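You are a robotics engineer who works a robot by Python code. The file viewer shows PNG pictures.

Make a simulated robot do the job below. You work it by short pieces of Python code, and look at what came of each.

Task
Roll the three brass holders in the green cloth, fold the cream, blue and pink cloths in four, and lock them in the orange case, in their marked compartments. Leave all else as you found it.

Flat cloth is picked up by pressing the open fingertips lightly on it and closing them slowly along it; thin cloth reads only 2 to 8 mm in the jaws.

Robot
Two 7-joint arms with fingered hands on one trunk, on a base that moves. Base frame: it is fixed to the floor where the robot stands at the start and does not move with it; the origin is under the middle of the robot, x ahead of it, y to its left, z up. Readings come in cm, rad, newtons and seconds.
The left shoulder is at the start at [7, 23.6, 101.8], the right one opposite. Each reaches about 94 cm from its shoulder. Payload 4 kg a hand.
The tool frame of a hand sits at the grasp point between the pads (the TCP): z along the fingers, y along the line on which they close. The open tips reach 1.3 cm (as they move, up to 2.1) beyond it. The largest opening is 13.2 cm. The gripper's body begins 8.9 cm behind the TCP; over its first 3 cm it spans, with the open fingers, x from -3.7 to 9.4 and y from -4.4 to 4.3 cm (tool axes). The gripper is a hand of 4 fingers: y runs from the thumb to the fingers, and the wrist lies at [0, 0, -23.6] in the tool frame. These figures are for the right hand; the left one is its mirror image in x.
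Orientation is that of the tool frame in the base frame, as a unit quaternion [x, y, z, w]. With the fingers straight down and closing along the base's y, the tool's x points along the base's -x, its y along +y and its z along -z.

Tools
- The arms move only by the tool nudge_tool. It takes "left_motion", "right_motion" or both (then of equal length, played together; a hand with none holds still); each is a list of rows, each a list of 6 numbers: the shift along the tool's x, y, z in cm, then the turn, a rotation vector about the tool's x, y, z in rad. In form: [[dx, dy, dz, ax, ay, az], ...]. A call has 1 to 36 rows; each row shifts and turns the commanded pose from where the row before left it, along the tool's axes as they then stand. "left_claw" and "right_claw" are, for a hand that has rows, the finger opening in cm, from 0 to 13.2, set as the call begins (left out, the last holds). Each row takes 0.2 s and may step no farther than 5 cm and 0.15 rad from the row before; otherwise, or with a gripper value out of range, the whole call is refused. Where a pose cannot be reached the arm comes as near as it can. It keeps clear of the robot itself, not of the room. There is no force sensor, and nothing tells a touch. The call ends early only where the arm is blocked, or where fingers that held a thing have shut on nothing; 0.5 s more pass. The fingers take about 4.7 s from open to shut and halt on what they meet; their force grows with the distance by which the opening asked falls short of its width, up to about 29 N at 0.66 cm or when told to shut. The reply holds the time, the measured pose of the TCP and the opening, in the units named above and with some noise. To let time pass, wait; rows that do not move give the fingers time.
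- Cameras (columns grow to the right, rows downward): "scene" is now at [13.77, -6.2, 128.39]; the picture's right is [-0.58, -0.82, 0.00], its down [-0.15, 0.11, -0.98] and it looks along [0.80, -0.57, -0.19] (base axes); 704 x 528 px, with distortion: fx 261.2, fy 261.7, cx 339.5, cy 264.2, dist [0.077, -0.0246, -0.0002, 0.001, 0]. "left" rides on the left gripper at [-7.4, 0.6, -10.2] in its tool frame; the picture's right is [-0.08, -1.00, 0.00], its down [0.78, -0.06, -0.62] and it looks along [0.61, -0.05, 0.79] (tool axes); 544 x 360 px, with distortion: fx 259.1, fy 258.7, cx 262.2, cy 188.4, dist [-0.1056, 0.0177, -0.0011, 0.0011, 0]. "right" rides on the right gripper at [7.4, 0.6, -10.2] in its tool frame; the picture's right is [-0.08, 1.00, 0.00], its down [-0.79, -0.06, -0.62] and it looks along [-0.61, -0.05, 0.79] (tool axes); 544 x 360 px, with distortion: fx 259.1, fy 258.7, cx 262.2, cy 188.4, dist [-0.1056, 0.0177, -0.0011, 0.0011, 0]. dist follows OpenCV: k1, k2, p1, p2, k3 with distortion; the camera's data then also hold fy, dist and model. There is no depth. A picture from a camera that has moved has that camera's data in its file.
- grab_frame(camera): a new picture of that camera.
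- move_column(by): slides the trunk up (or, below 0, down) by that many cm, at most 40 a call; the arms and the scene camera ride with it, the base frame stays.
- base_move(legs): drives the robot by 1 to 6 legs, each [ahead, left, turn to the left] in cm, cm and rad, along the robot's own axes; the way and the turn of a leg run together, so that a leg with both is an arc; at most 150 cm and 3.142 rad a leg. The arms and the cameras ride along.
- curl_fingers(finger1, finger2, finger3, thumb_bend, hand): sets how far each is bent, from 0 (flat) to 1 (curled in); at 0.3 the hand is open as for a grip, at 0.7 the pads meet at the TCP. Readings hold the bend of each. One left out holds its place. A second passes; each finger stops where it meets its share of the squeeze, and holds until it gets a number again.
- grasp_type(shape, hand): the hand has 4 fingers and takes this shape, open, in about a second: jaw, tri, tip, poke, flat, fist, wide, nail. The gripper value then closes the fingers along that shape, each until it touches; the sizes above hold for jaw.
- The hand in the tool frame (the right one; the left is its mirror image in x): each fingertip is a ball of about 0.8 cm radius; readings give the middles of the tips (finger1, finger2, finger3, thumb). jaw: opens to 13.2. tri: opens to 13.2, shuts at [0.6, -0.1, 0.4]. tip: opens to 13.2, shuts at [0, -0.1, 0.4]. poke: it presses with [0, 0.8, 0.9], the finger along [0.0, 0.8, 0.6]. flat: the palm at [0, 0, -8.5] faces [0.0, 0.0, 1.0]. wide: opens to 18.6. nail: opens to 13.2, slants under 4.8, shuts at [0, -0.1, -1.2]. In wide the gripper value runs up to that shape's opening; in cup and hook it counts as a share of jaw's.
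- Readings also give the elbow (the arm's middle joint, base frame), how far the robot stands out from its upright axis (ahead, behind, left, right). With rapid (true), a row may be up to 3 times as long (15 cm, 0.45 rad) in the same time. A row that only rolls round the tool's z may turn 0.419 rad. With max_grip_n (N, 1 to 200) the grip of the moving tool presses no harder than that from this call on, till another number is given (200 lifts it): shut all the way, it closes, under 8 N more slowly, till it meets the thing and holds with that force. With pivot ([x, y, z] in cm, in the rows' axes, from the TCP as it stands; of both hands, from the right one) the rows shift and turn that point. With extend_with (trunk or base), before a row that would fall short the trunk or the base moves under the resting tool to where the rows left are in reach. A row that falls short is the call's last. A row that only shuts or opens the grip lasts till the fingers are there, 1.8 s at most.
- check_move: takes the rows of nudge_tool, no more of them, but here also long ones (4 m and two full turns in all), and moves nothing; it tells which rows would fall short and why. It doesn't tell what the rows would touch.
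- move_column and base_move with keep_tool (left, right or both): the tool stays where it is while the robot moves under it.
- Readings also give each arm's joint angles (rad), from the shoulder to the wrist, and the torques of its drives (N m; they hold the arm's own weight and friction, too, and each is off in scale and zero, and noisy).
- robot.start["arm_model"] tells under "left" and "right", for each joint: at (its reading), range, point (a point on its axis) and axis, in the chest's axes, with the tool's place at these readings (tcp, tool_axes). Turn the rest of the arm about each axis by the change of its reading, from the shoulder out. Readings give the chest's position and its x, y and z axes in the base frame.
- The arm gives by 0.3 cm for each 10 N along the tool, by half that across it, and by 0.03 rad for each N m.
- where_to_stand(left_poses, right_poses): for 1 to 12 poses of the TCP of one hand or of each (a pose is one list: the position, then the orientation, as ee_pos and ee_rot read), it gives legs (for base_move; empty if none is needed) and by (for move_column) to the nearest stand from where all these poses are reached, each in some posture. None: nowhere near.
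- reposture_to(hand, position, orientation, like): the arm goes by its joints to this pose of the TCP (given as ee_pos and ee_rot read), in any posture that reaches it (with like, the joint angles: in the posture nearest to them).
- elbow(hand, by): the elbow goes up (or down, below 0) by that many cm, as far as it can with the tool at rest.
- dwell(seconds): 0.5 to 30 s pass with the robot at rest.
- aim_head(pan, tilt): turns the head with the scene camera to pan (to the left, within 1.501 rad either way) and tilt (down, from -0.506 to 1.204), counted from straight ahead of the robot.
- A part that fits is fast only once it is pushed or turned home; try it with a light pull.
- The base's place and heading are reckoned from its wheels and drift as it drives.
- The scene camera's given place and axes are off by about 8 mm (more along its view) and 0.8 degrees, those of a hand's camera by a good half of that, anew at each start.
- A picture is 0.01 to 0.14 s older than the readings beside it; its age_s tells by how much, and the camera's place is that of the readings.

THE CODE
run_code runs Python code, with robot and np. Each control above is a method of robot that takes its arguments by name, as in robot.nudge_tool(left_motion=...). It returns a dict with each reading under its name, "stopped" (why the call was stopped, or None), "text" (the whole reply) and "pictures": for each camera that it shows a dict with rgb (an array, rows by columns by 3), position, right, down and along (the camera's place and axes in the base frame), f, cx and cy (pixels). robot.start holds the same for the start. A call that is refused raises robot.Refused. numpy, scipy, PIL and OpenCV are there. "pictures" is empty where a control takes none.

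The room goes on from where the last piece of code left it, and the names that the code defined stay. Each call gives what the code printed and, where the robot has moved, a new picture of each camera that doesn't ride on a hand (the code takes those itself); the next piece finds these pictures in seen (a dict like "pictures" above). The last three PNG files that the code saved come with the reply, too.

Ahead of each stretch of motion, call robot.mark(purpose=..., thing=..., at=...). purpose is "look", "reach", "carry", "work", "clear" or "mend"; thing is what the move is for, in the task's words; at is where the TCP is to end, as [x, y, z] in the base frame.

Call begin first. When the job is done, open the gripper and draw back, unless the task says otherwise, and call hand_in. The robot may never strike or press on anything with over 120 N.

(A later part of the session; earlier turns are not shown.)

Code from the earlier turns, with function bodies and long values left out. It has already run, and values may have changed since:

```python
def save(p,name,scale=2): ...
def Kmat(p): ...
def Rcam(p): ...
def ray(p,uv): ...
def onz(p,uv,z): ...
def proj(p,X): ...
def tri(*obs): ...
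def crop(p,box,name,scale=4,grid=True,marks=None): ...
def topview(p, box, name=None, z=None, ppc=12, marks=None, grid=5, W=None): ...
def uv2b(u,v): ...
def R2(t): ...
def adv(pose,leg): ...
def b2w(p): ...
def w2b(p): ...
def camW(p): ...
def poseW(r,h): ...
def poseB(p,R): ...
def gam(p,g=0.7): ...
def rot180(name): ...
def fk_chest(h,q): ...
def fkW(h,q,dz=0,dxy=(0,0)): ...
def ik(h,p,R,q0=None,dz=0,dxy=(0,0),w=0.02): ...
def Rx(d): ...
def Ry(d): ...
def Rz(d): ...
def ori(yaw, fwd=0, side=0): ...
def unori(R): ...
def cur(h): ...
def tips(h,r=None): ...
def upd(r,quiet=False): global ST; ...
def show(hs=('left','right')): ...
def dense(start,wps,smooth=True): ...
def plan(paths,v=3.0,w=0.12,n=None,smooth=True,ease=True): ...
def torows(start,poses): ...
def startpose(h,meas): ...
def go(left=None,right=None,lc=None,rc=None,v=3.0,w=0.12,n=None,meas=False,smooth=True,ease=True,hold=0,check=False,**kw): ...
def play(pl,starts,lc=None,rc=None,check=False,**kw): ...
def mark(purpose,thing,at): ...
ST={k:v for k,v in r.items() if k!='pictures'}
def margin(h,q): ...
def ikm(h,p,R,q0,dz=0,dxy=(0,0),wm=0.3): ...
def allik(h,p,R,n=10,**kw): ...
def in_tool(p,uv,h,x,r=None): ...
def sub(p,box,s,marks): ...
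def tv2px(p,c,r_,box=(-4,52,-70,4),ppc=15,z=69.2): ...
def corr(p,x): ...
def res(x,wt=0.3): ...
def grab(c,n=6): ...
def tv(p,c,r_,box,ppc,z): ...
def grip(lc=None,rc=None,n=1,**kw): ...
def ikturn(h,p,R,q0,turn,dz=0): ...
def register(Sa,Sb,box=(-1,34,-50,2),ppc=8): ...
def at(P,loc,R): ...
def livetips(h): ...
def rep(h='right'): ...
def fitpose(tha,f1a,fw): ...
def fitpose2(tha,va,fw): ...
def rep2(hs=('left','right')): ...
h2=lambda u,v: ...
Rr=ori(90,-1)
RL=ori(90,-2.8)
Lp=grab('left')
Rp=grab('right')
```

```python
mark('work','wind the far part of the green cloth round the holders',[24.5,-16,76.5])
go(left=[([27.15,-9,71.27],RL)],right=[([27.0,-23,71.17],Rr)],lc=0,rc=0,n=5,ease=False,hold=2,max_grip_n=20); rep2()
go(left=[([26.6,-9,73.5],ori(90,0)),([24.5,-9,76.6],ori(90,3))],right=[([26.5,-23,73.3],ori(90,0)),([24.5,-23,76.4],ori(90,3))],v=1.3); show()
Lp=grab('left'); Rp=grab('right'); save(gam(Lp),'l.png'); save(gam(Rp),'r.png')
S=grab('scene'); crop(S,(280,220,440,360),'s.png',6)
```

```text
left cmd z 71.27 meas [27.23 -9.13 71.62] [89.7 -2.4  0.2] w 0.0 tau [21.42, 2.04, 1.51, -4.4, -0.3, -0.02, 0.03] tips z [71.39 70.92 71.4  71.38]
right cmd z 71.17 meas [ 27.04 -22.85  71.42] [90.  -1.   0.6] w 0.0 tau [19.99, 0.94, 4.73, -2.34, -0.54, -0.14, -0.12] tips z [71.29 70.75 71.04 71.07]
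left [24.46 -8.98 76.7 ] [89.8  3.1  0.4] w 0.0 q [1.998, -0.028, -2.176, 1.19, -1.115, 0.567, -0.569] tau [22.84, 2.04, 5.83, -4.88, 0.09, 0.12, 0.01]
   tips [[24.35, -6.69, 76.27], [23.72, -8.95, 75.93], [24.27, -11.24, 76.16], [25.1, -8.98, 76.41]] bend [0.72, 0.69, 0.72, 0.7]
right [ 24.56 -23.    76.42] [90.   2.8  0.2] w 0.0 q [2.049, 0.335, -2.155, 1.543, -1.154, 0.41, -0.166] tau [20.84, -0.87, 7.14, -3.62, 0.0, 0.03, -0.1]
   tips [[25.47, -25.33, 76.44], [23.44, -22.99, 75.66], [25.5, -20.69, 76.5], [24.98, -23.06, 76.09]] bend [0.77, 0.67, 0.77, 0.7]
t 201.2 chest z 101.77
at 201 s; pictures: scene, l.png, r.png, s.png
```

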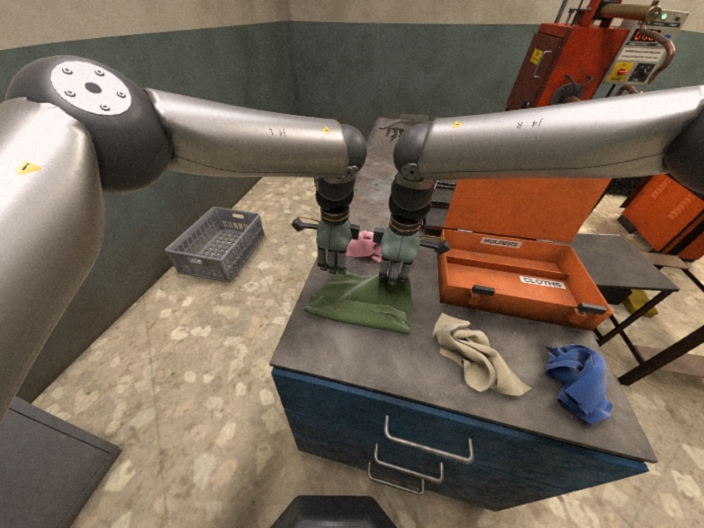

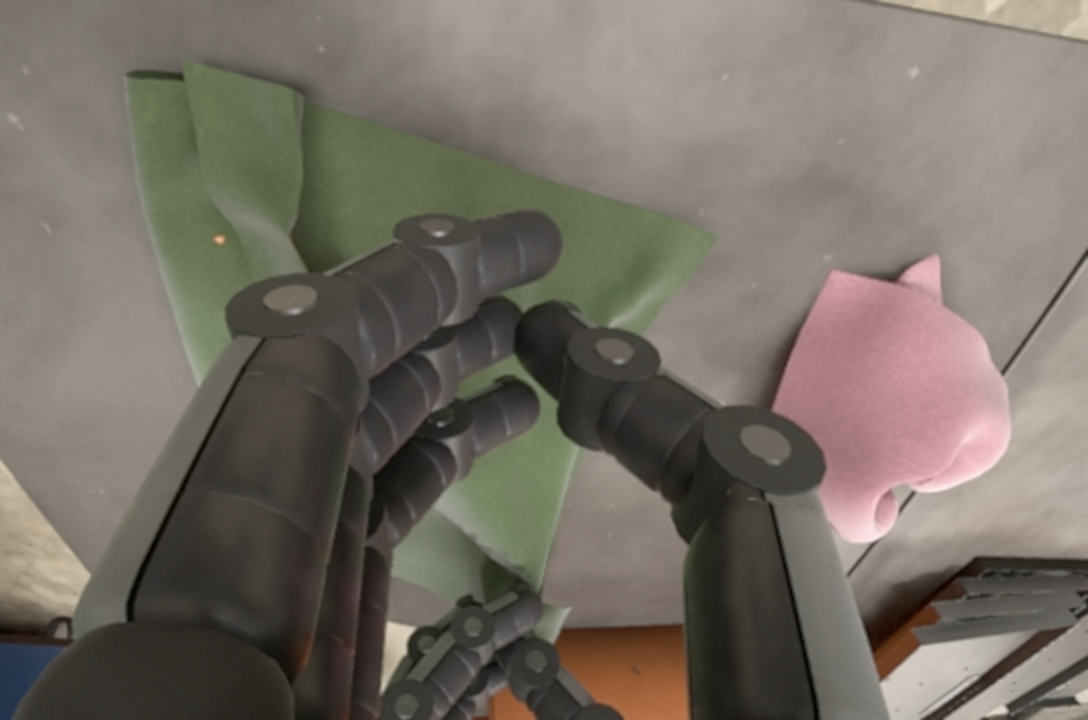

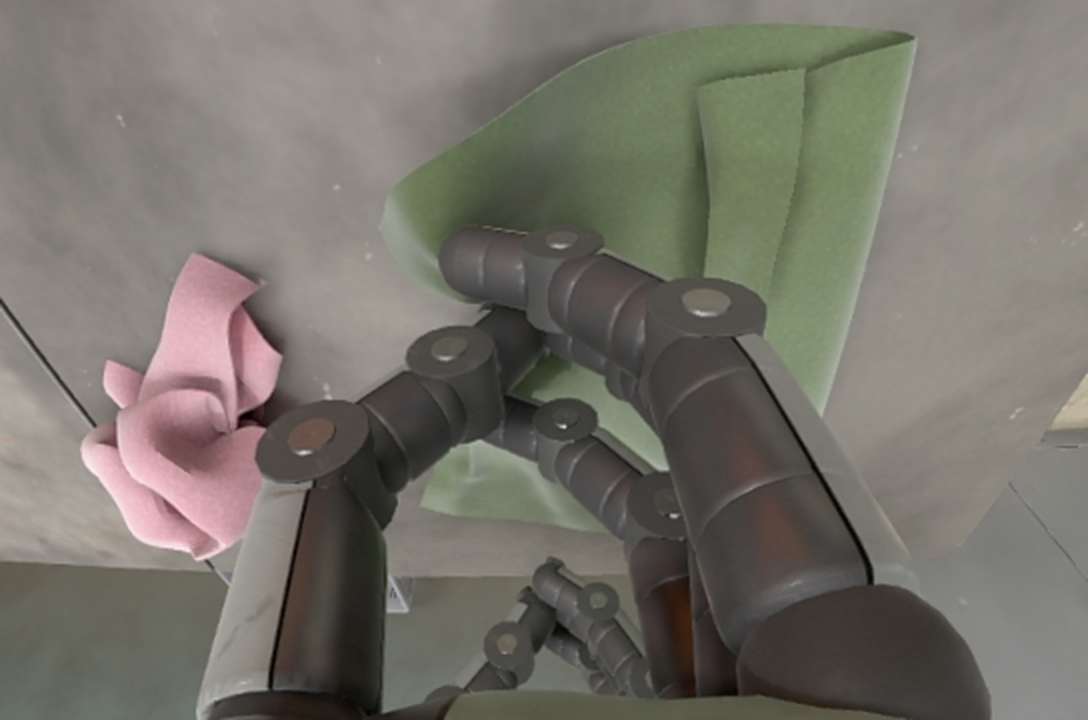

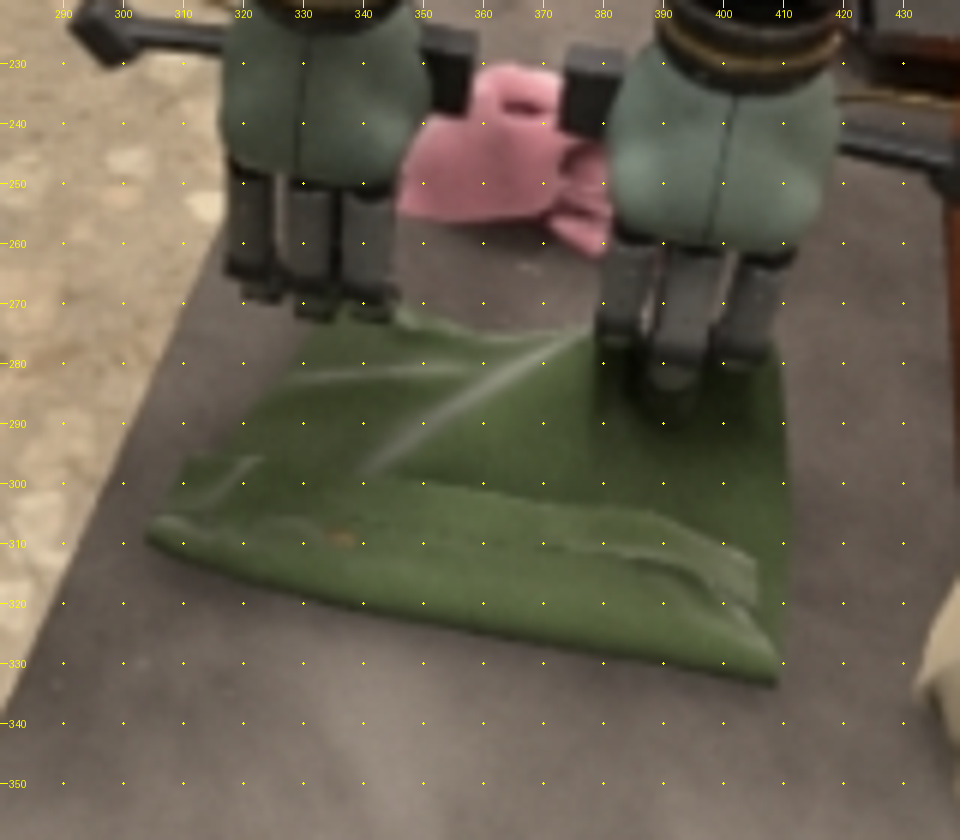

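```python
print('corner',tri((Lp,h2(716,238)),(Rp,h2(421,508))))
print('corner on table',onz(Lp,h2(716,238),70.1),onz(Rp,h2(421,508),70.1))
print('hem L',[onz(Lp,h2(*u),70.1).round(1) for u in [(650,325),(580,450),(560,520)]])
print('side',[onz(Lp,h2(*u),70.1).round(1) for u in [(305,98),(500,160),(620,200)]])
topview(gam(S),(8,40,-34,2),'t.png',z=70.1,ppc=22)
topview(gam(Lp),(8,40,-34,2),'t2.png',z=70.1,ppc=22)
```

```text
corner (array([31.44, -8.48, 70.24]), [0.8, 0.5])
corner on table [31.45 -8.53 70.1 ] [31.57 -8.27 70.1 ]
hem L [array([ 29.9, -12.2,  70.1]), array([ 28.1, -19.1,  70.1]), array([ 27.8, -24.3,  70.1])]
side [array([17.9, -4.9, 70.1]), array([23.8, -6.4, 70.1]), array([27.8, -7.5, 70.1])]
at 201 s; pictures: t.png, t2.png
```

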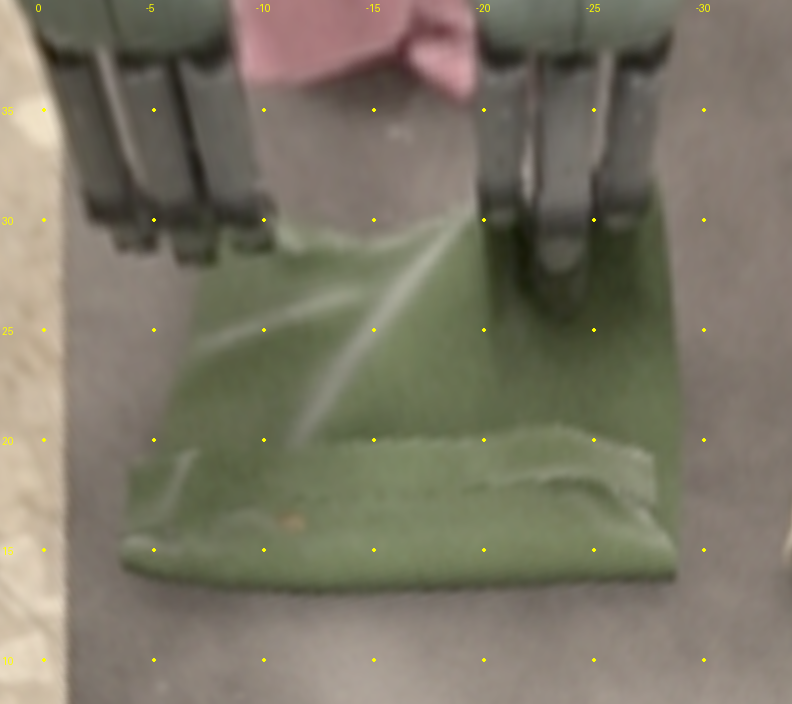

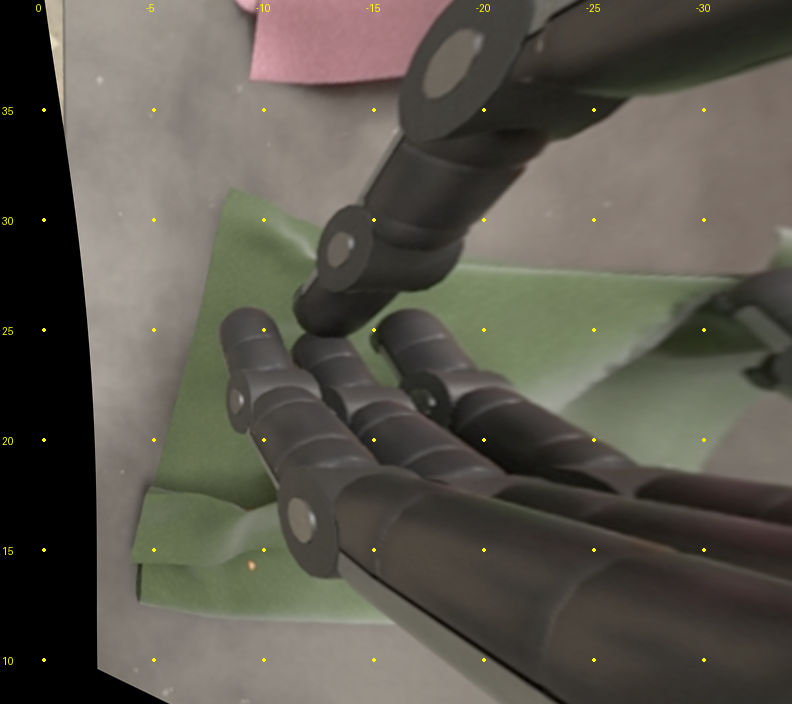

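```python
mark('mend','far hem of the green cloth (left pinch missed)',[27,-10,71.25])
RL=ori(90,-2.2)
go(left=[([26.5,-9.8,74.5],ori(90,-1),0.55),([27.0,-10,72.2],RL,0.8),([27.0,-10,71.22],RL,0.4)],lc=4.0,ease=False); rep2(('left',))
print(ST['left_fingertips'])
Lp=grab('left'); save(gam(Lp),'l.png')
```

```text
left cmd z 71.22 meas [ 27.14 -10.01  71.49] [89.8 -1.8  0.4] w 4.03 tau [20.98, 2.47, 3.08, -4.16, -0.01, 0.18, -0.02] tips z [71.12 71.06 71.08 71.13]
[[-2.31, 2.8, 0.48], [0.11, 2.78, 0.52], [2.21, 2.84, 0.49], [-0.02, -2.85, 0.27]]
at 204 s; pictures: scene, l.png
```

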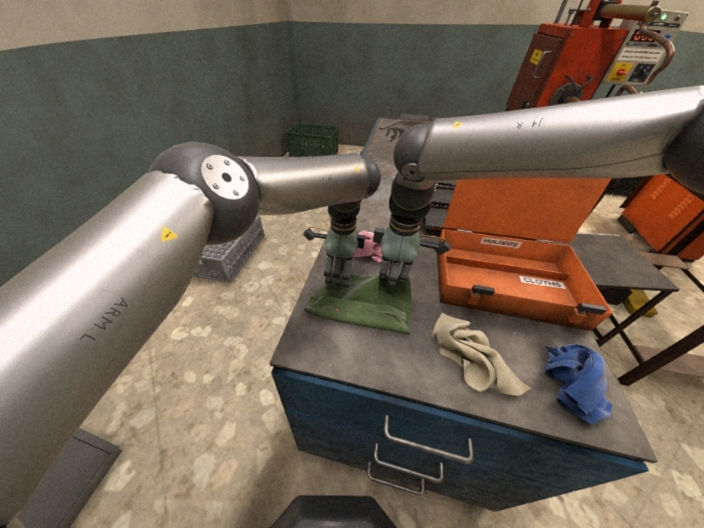

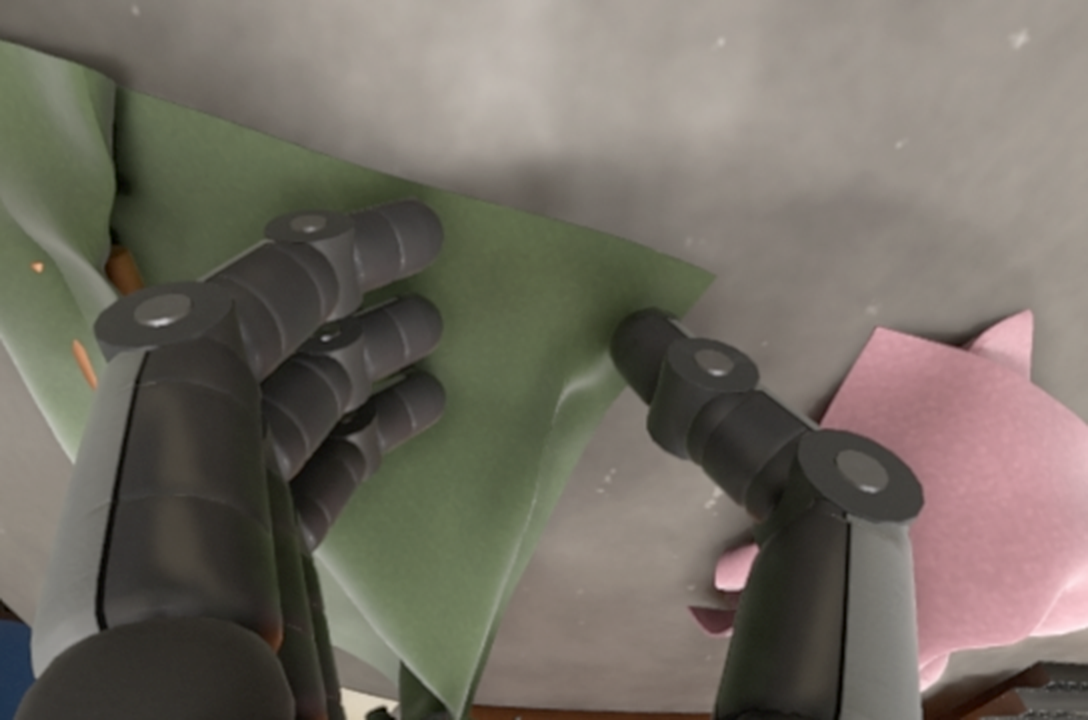

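```python
go(left=[([26.3,-10,71.2],ori(90,-4.5))],lc=0,n=7,ease=False,hold=3,max_grip_n=20); rep2(('left',))
print(ST['left_fingertips'],ST['left_bend'])
Lp=grab('left'); save(gam(Lp),'l.png')
```

```text
left cmd z 71.20 meas [ 26.47 -10.09  71.54] [90.  -4.   0.3] w 0.0 tau [20.97, 1.47, 2.84, -4.6, -0.09, 0.22, -0.06] tips z [71.45 71.06 71.33 71.17]
[[-2.26, -0.9, 0.04], [0.04, 0.91, 0.55], [2.34, -0.83, 0.14], [0.05, -0.78, 0.32]] [0.77, 0.69, 0.77, 0.71]
at 207 s; pictures: scene, l.png
```

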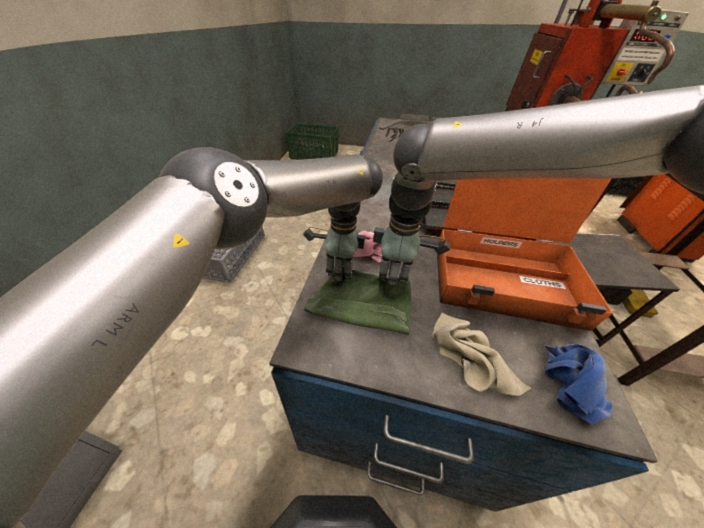

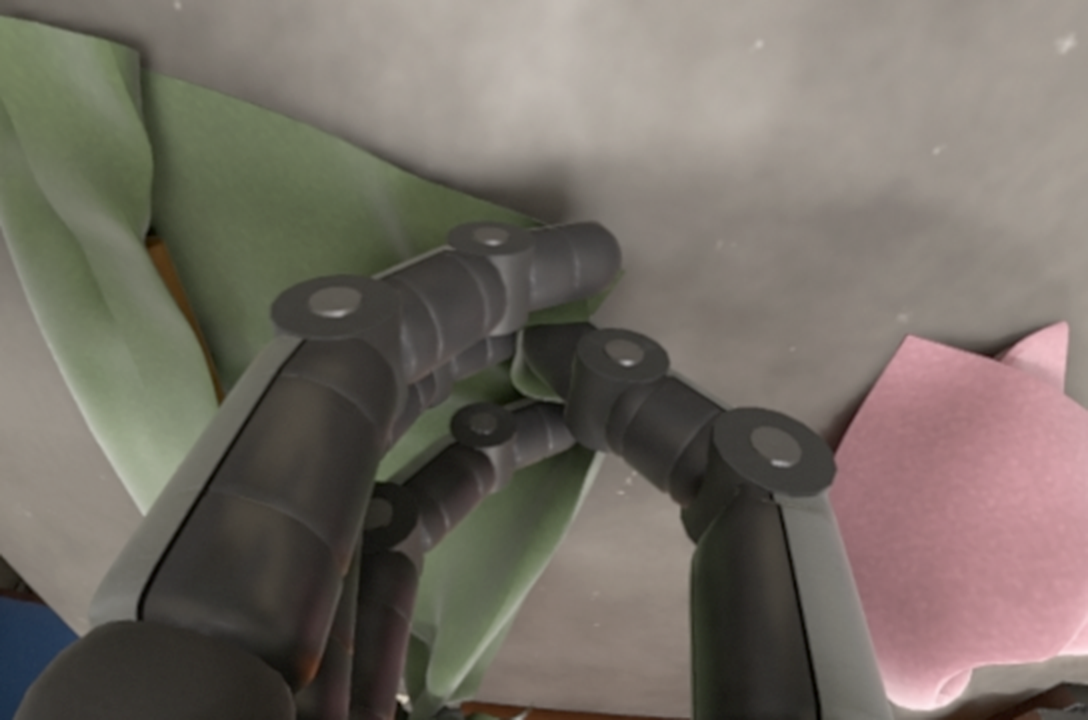

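```python
mark('work','wind the far part of the green cloth round the holders',[11,-15,72.6])
go(left=[([24,-7.8,75.4],ori(90,1)),([19,-6.8,78.2],ori(90,5)),([15,-6.8,77.2],ori(90,9)),([12.4,-6.8,74.6],ori(90,12)),([11.4,-6.8,73.0],ori(90,13))],
   right=[([23.6,-23,77.2],ori(90,3)),([19,-23,79.2],ori(90,6)),([14.8,-23,78],ori(90,9)),([11.9,-23,74.7],ori(90,12)),([10.8,-23,72.7],ori(90,13))],v=1.3); show()
Lp=grab('left'); Rp=grab('right'); save(gam(Lp),'l.png'); save(gam(Rp),'r.png')
S=grab('scene'); crop(S,(270,250,430,390),'s.png',6)
```

```text
left [11.29 -6.96 73.12] [89.6 13.  -0.1] w 0.0 q [1.998, 0.346, -2.021, 1.997, -1.094, 0.019, -0.19] tau [20.02, 2.52, 5.71, -3.25, -1.37, -0.7, 0.21]
   tips [[12.25, -4.66, 73.35], [10.44, -7.05, 72.13], [11.88, -9.19, 73.03], [11.67, -6.96, 73.19]] bend [0.77, 0.67, 0.75, 0.73]
right [ 10.89 -22.79  72.82] [89.5 13.   0.3] w 0.0 q [2.065, 0.372, -2.079, 2.164, -1.143, -0.002, 0.389] tau [16.41, 0.3, 4.89, -0.68, -1.63, 0.58, -0.09]
   tips [[11.76, -25.13, 73.0], [9.92, -22.73, 71.74], [11.82, -20.49, 73.08], [11.21, -22.77, 72.62]] bend [0.77, 0.66, 0.78, 0.7]
t 211.3 chest z 101.85
at 212 s; pictures: scene, l.png, r.png, s.png
```

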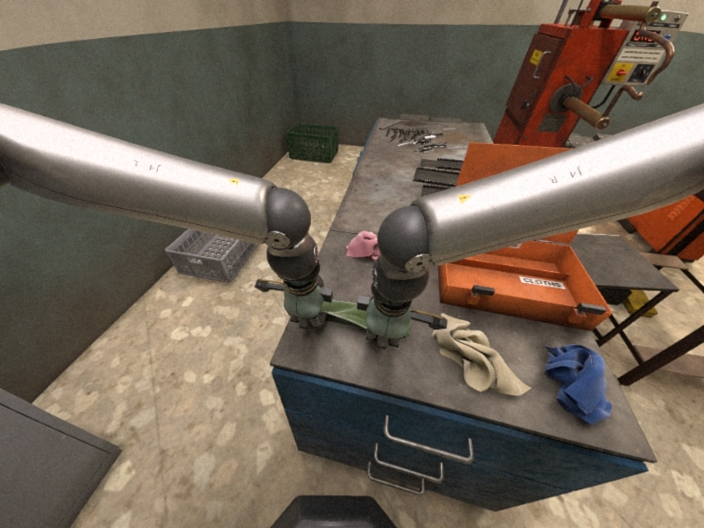

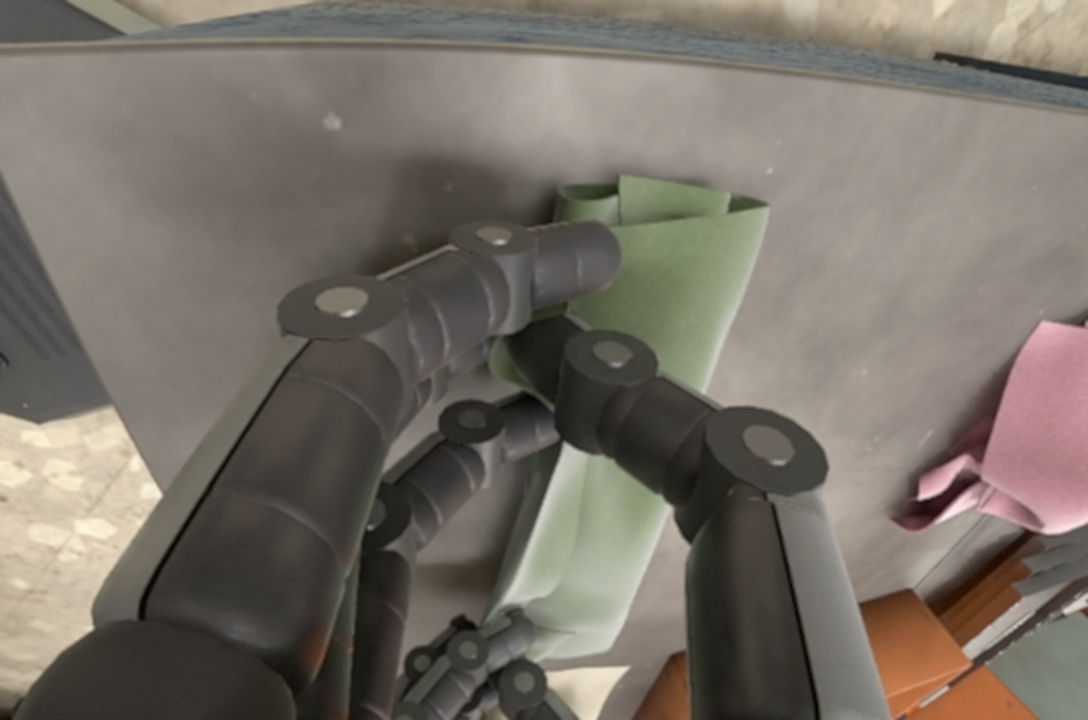

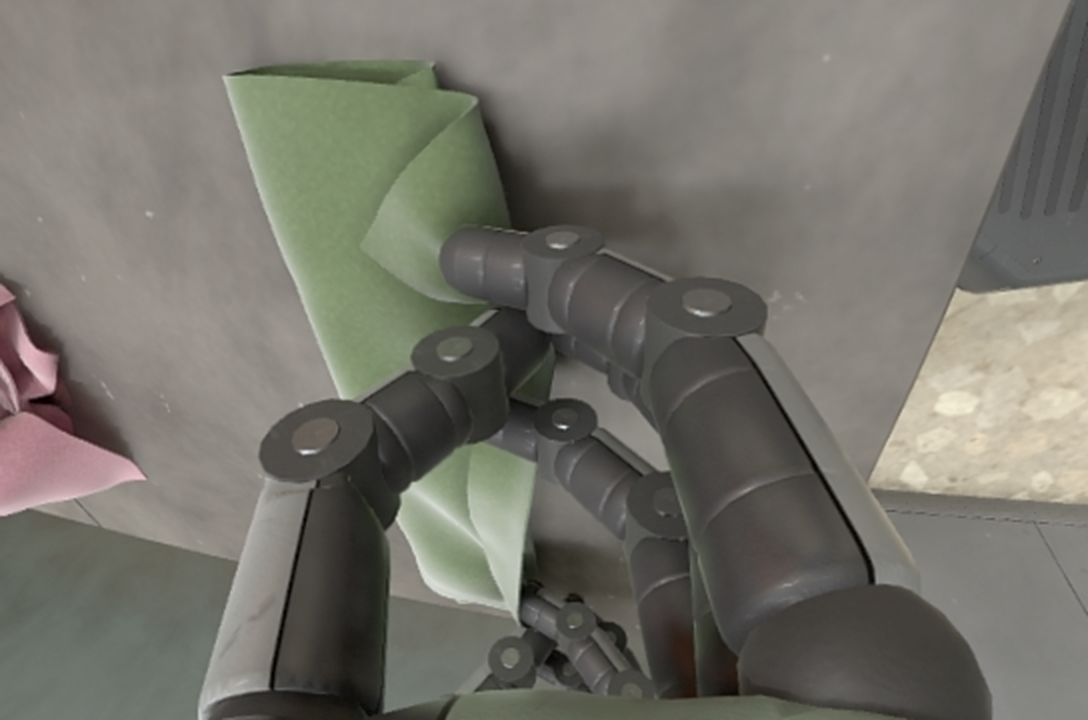

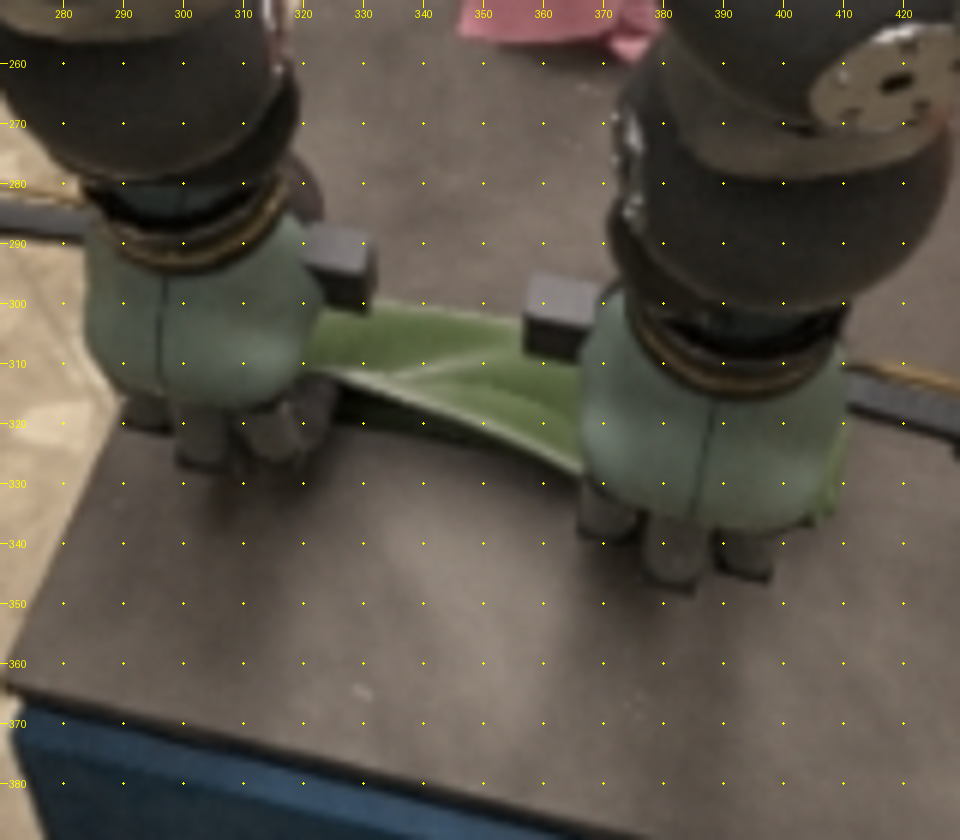

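```python
print('L near,far',[onz(Lp,h2(*u),70.7).round(1) for u in [(560,190),(768,205),(712,380),(665,520),(612,650)]])
print('R near,far',[onz(Rp,h2(*u),70.7).round(1) for u in [(433,63),(226,76),(290,280),(338,392),(398,520)]])
print('R hem',[onz(Rp,h2(*u),72.2).round(1) for u in [(474,98),(400,175),(362,245),(468,450),(470,520)]])
topview(gam(S),(2,26,-34,2),'t.png',z=71,ppc=26)
crop(gam(Lp),(230,70,400,340),'l.png',4); crop(gam(Rp),(100,20,320,320),'r.png',4)
```

```text
L near,far [array([12.4, -4. , 70.7]), array([18.6, -4.3, 70.7]), array([ 18.8, -10.6,  70.7]), array([ 19.1, -18.6,  70.7]), array([ 19.2, -31.9,  70.7])]
R near,far [array([ 12.9, -28.8,  70.7]), array([ 18.6, -29.1,  70.7]), array([ 18.9, -23.2,  70.7]), array([ 18.8, -18.6,  70.7]), array([ 18.4, -11. ,  70.7])]
R hem [array([ 11.6, -28.3,  72.2]), array([ 13.5, -26.8,  72.2]), array([ 15. , -25.1,  72.2]), array([ 13.3, -18. ,  72.2]), array([ 13.9, -14.1,  72.2])]
at 212 s; pictures: t.png, l.png, r.png
```

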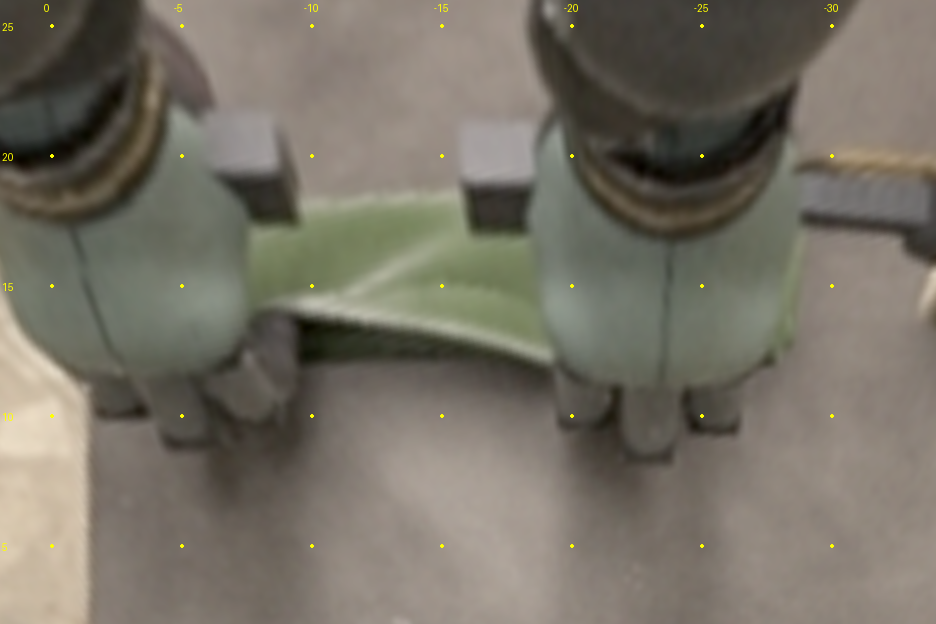

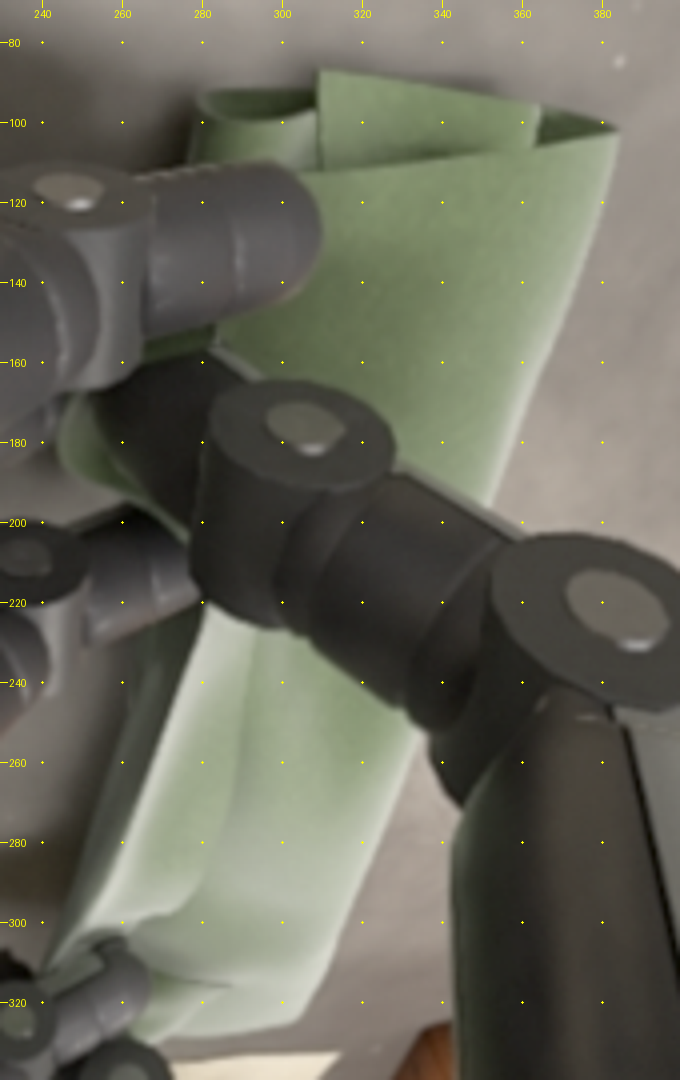

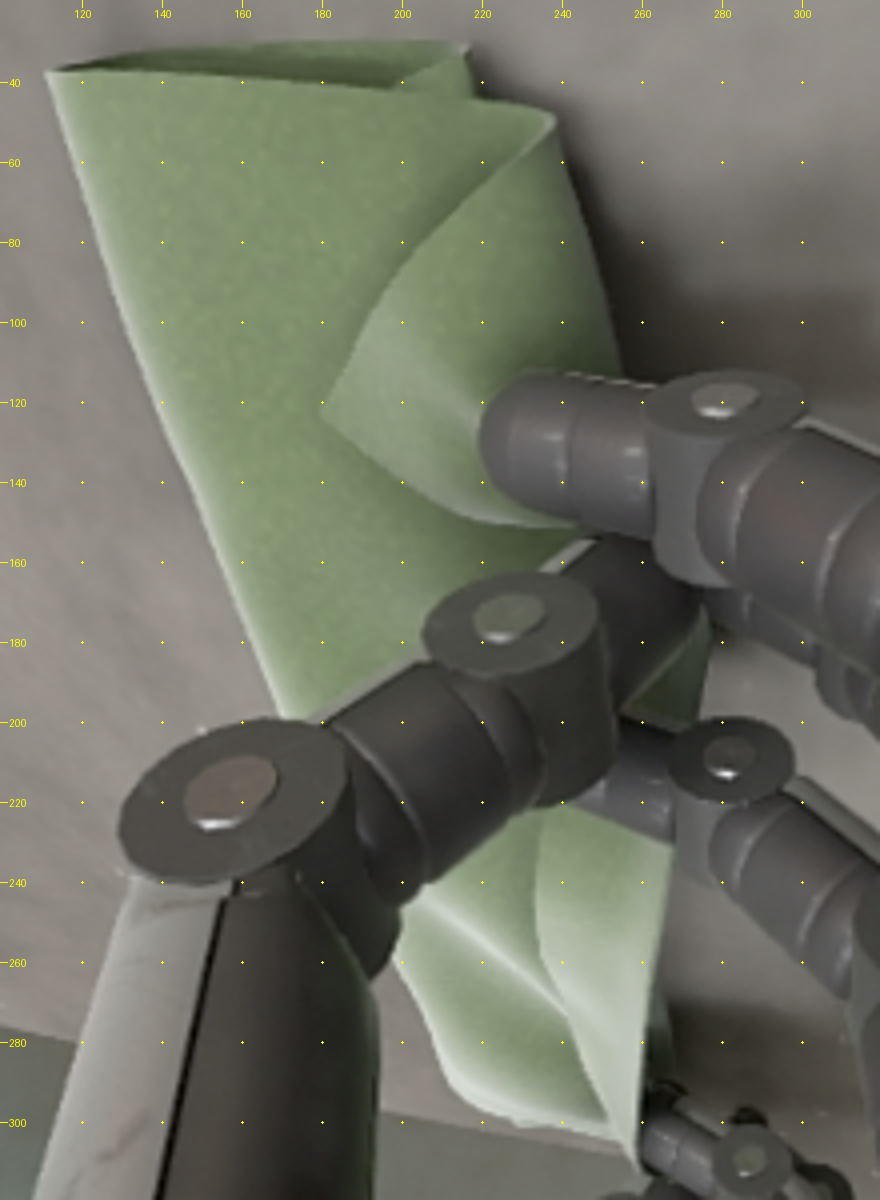

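```python
mark('work','lay out the tail of the green roll',[4,-15,71.5])
go(left=[([10.5,-7.2,72.1],ori(90,0))],right=[([9.9,-22.6,71.9],ori(90,0))],n=3,ease=False); rep2()
Rr=ori(90,-5)
go(left=[([9.4,-7.2,71.57],Rr,0.4),([7.9,-7.2,71.57],Rr,0.38),([6,-7.2,71.57],Rr,0.7)],right=[([8.8,-22.6,71.5],Rr,0.4),([7.3,-22.6,71.5],Rr,0.38),([5.4,-22.6,71.5],Rr,0.7)],lc=4,rc=4,ease=False); rep2()
Lp=grab('left'); Rp=grab('right'); save(gam(Lp),'l.png'); save(gam(Rp),'r.png')
S=grab('scene'); crop(S,(270,250,430,390),'s.png',6)
```

```text
left cmd z 72.10 meas [10.5  -7.16 72.1 ] [90.   0.2  0.3] w 0.0 tau [20.0, 1.05, 7.26, -2.82, -0.16, -0.06, 0.07] tips z [72.12 71.33 71.86 72.08]
right cmd z 71.90 meas [  9.96 -22.51  71.93] [89.9  0.   0.4] w 0.0 tau [18.51, -0.03, 7.11, -1.62, -0.28, 0.08, -0.06] tips z [71.91 71.1  71.98 71.66]
left cmd z 71.57 meas [ 6.16 -7.09 71.86] [90.  -4.1  0.1] w 3.94 tau [15.51, -0.08, 5.61, -1.22, -0.08, 0.57, -0.12] tips z [71.54 71.51 71.51 71.19]
right cmd z 71.50 meas [  5.48 -22.56  71.49] [89.8 -4.8  0.2] w 4.0 tau [16.92, -0.48, 6.99, -1.55, 0.2, 0.13, -0.15] tips z [71.27 71.25 71.2  70.83]
at 216 s; pictures: scene, l.png, r.png, s.png
```

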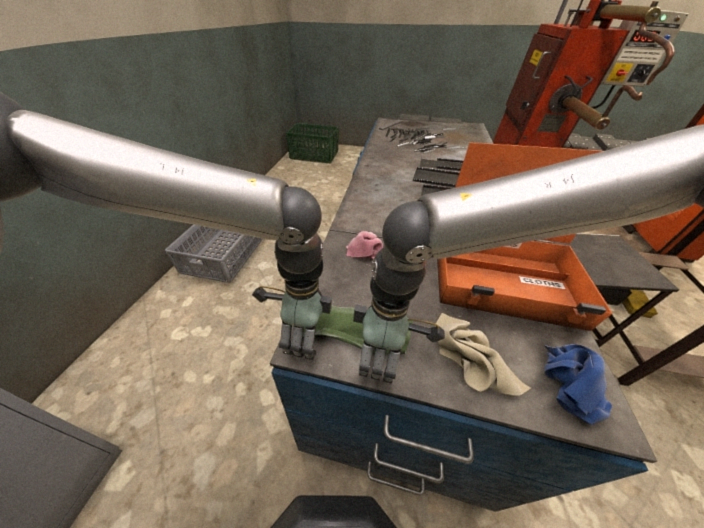

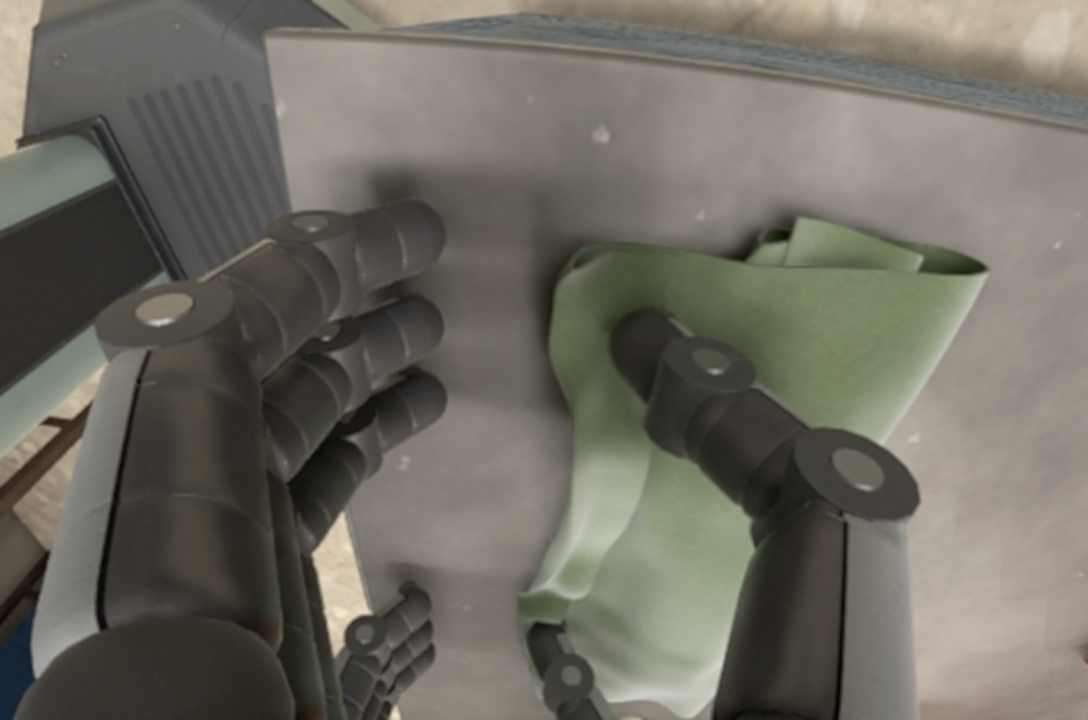

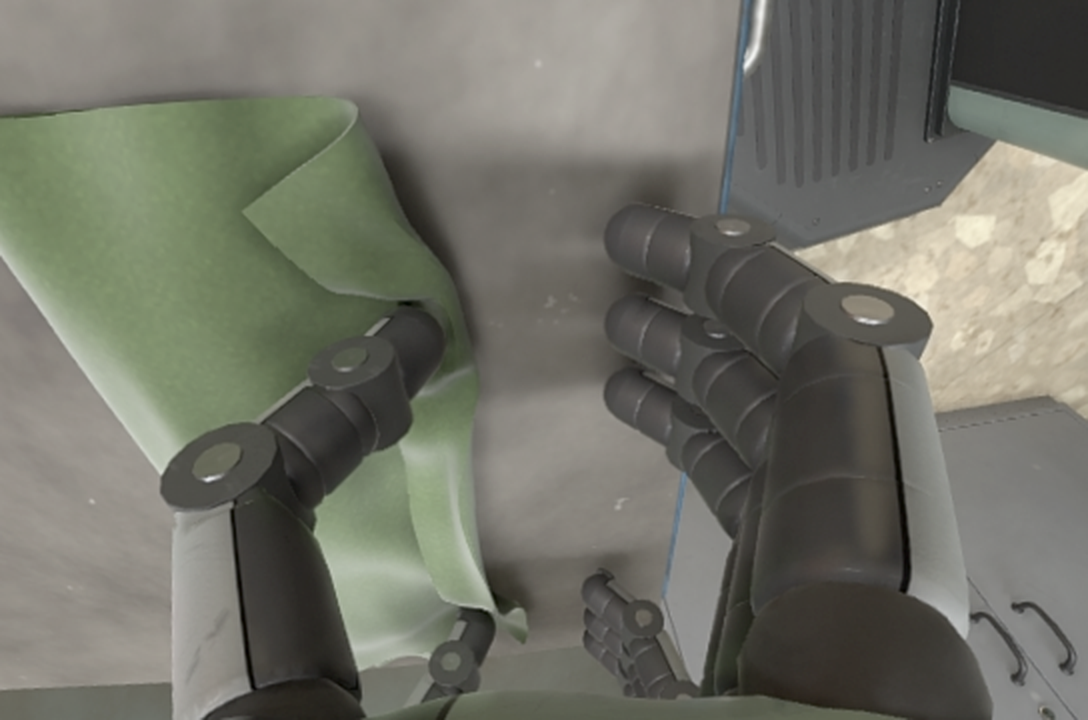

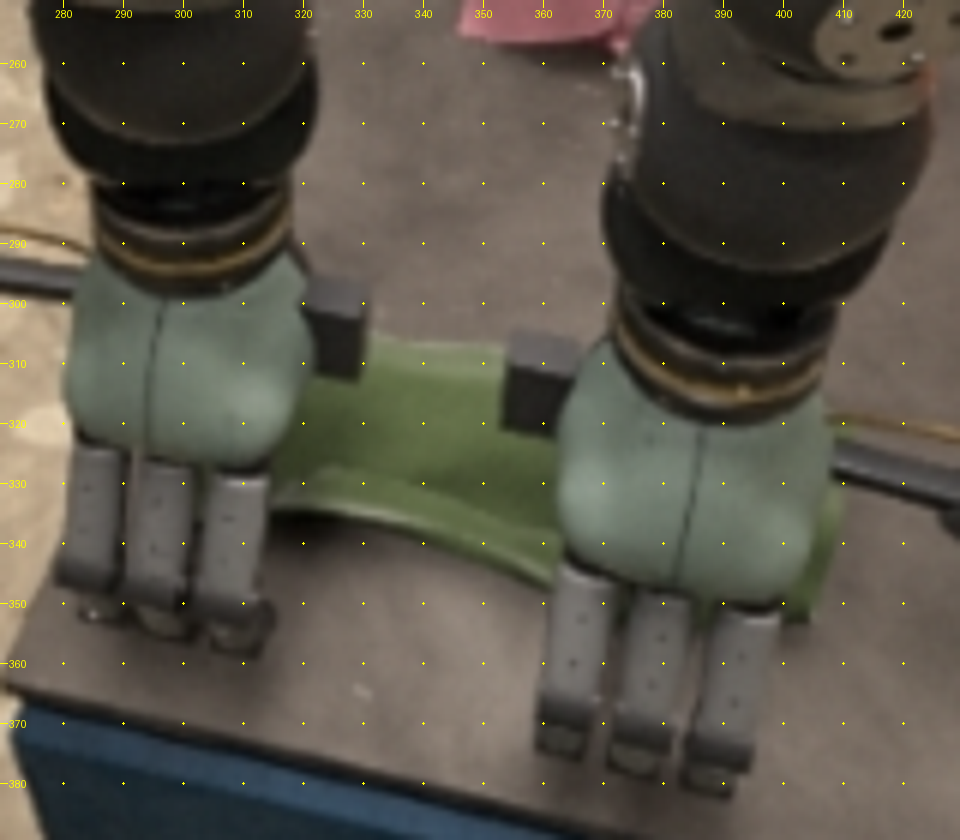

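```python
mark('work','lay out the tail of the green roll',[2,-15,75])
go(left=[([5.3,-7.2,72.5],Rr),([3.2,-7.2,72.7],Rr),([2,-6,76],Rr)],right=[([4.7,-22.6,72.2],Rr),([2.2,-22.6,72.0],Rr),([1.5,-22,76],Rr)],v=1.0); rep2()
Lp=grab('left'); Rp=grab('right'); save(gam(Lp),'l.png'); save(gam(Rp),'r.png')
S=grab('scene'); crop(S,(270,250,430,390),'s.png',6)
```

```text
left cmd z 76.00 meas [ 1.97 -5.94 75.99] [90.  -4.7  0.1] w 3.94 tau [18.23, -0.28, 7.4, -2.61, 0.01, 0.19, 0.02] tips z [75.7  75.67 75.67 75.44]
right cmd z 76.00 meas [  1.49 -21.91  76.02] [89.8 -4.9  0.3] w 4.0 tau [16.5, -0.23, 7.45, -2.18, 0.11, 0.17, -0.17] tips z [75.8  75.79 75.74 75.44]
at 218 s; pictures: scene, l.png, r.png, s.png
```

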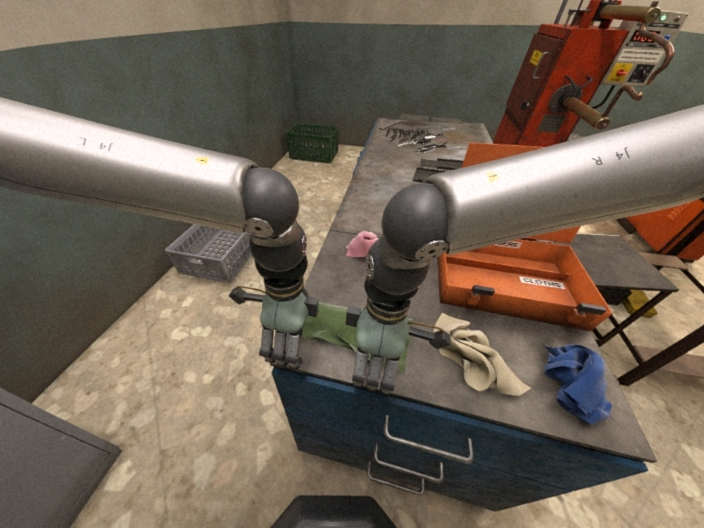

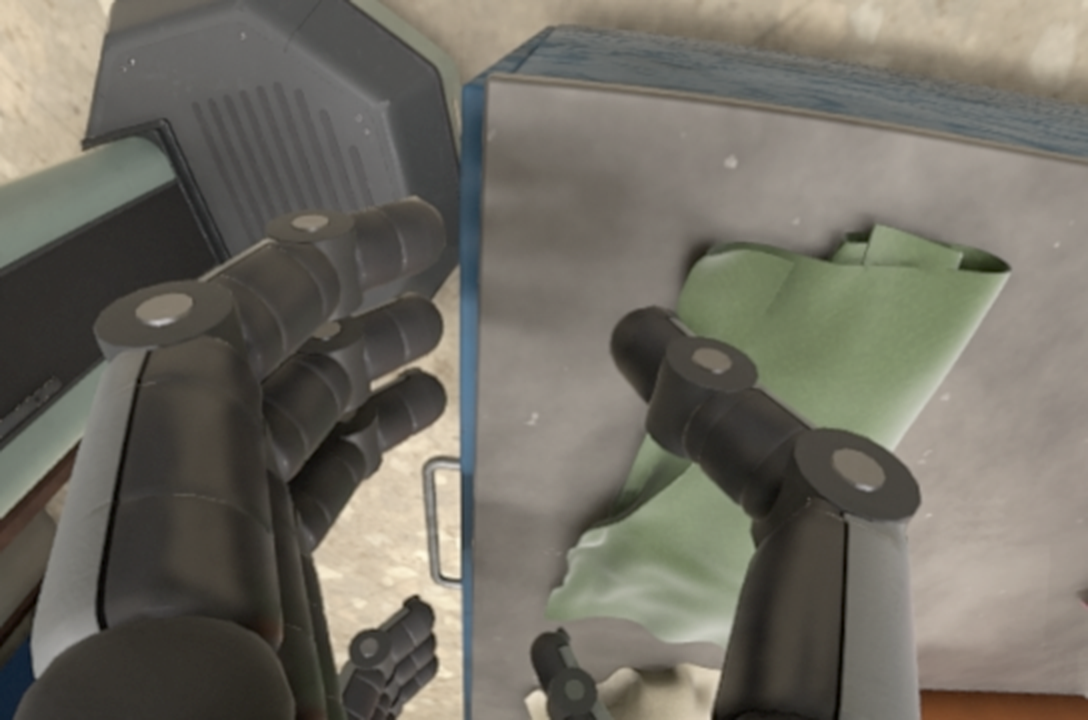

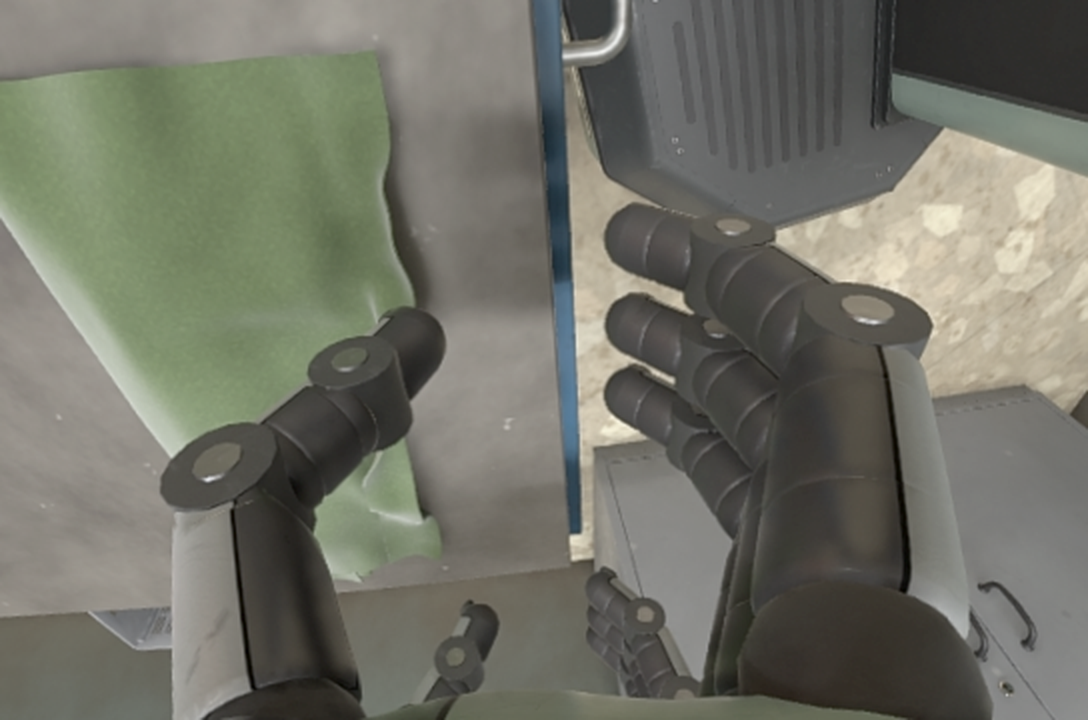

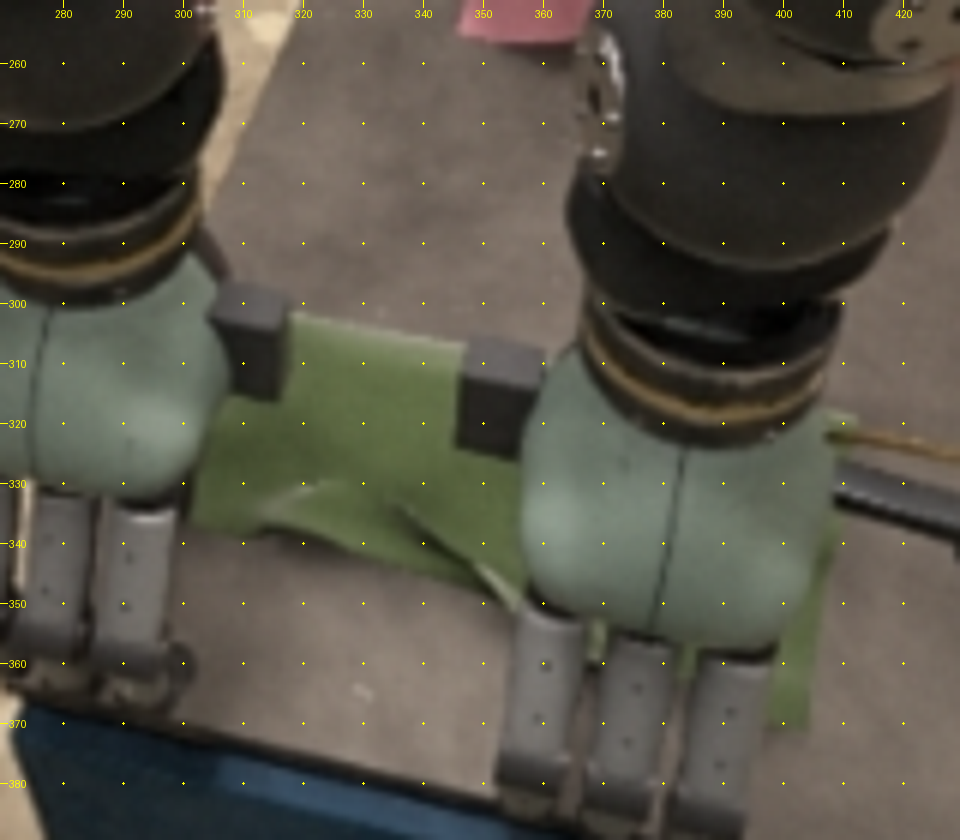

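```python
A=topview(gam(S),(0,22,-32,0),'t.png',z=70.4,ppc=30)
B=topview(gam(Lp),(0,22,-32,0),'t2.png',z=70.4,ppc=30)
C=topview(gam(Rp),(0,22,-32,0),'t3.png',z=70.4,ppc=30)
```

```text
at 218 s; pictures: t.png, t2.png, t3.png
```

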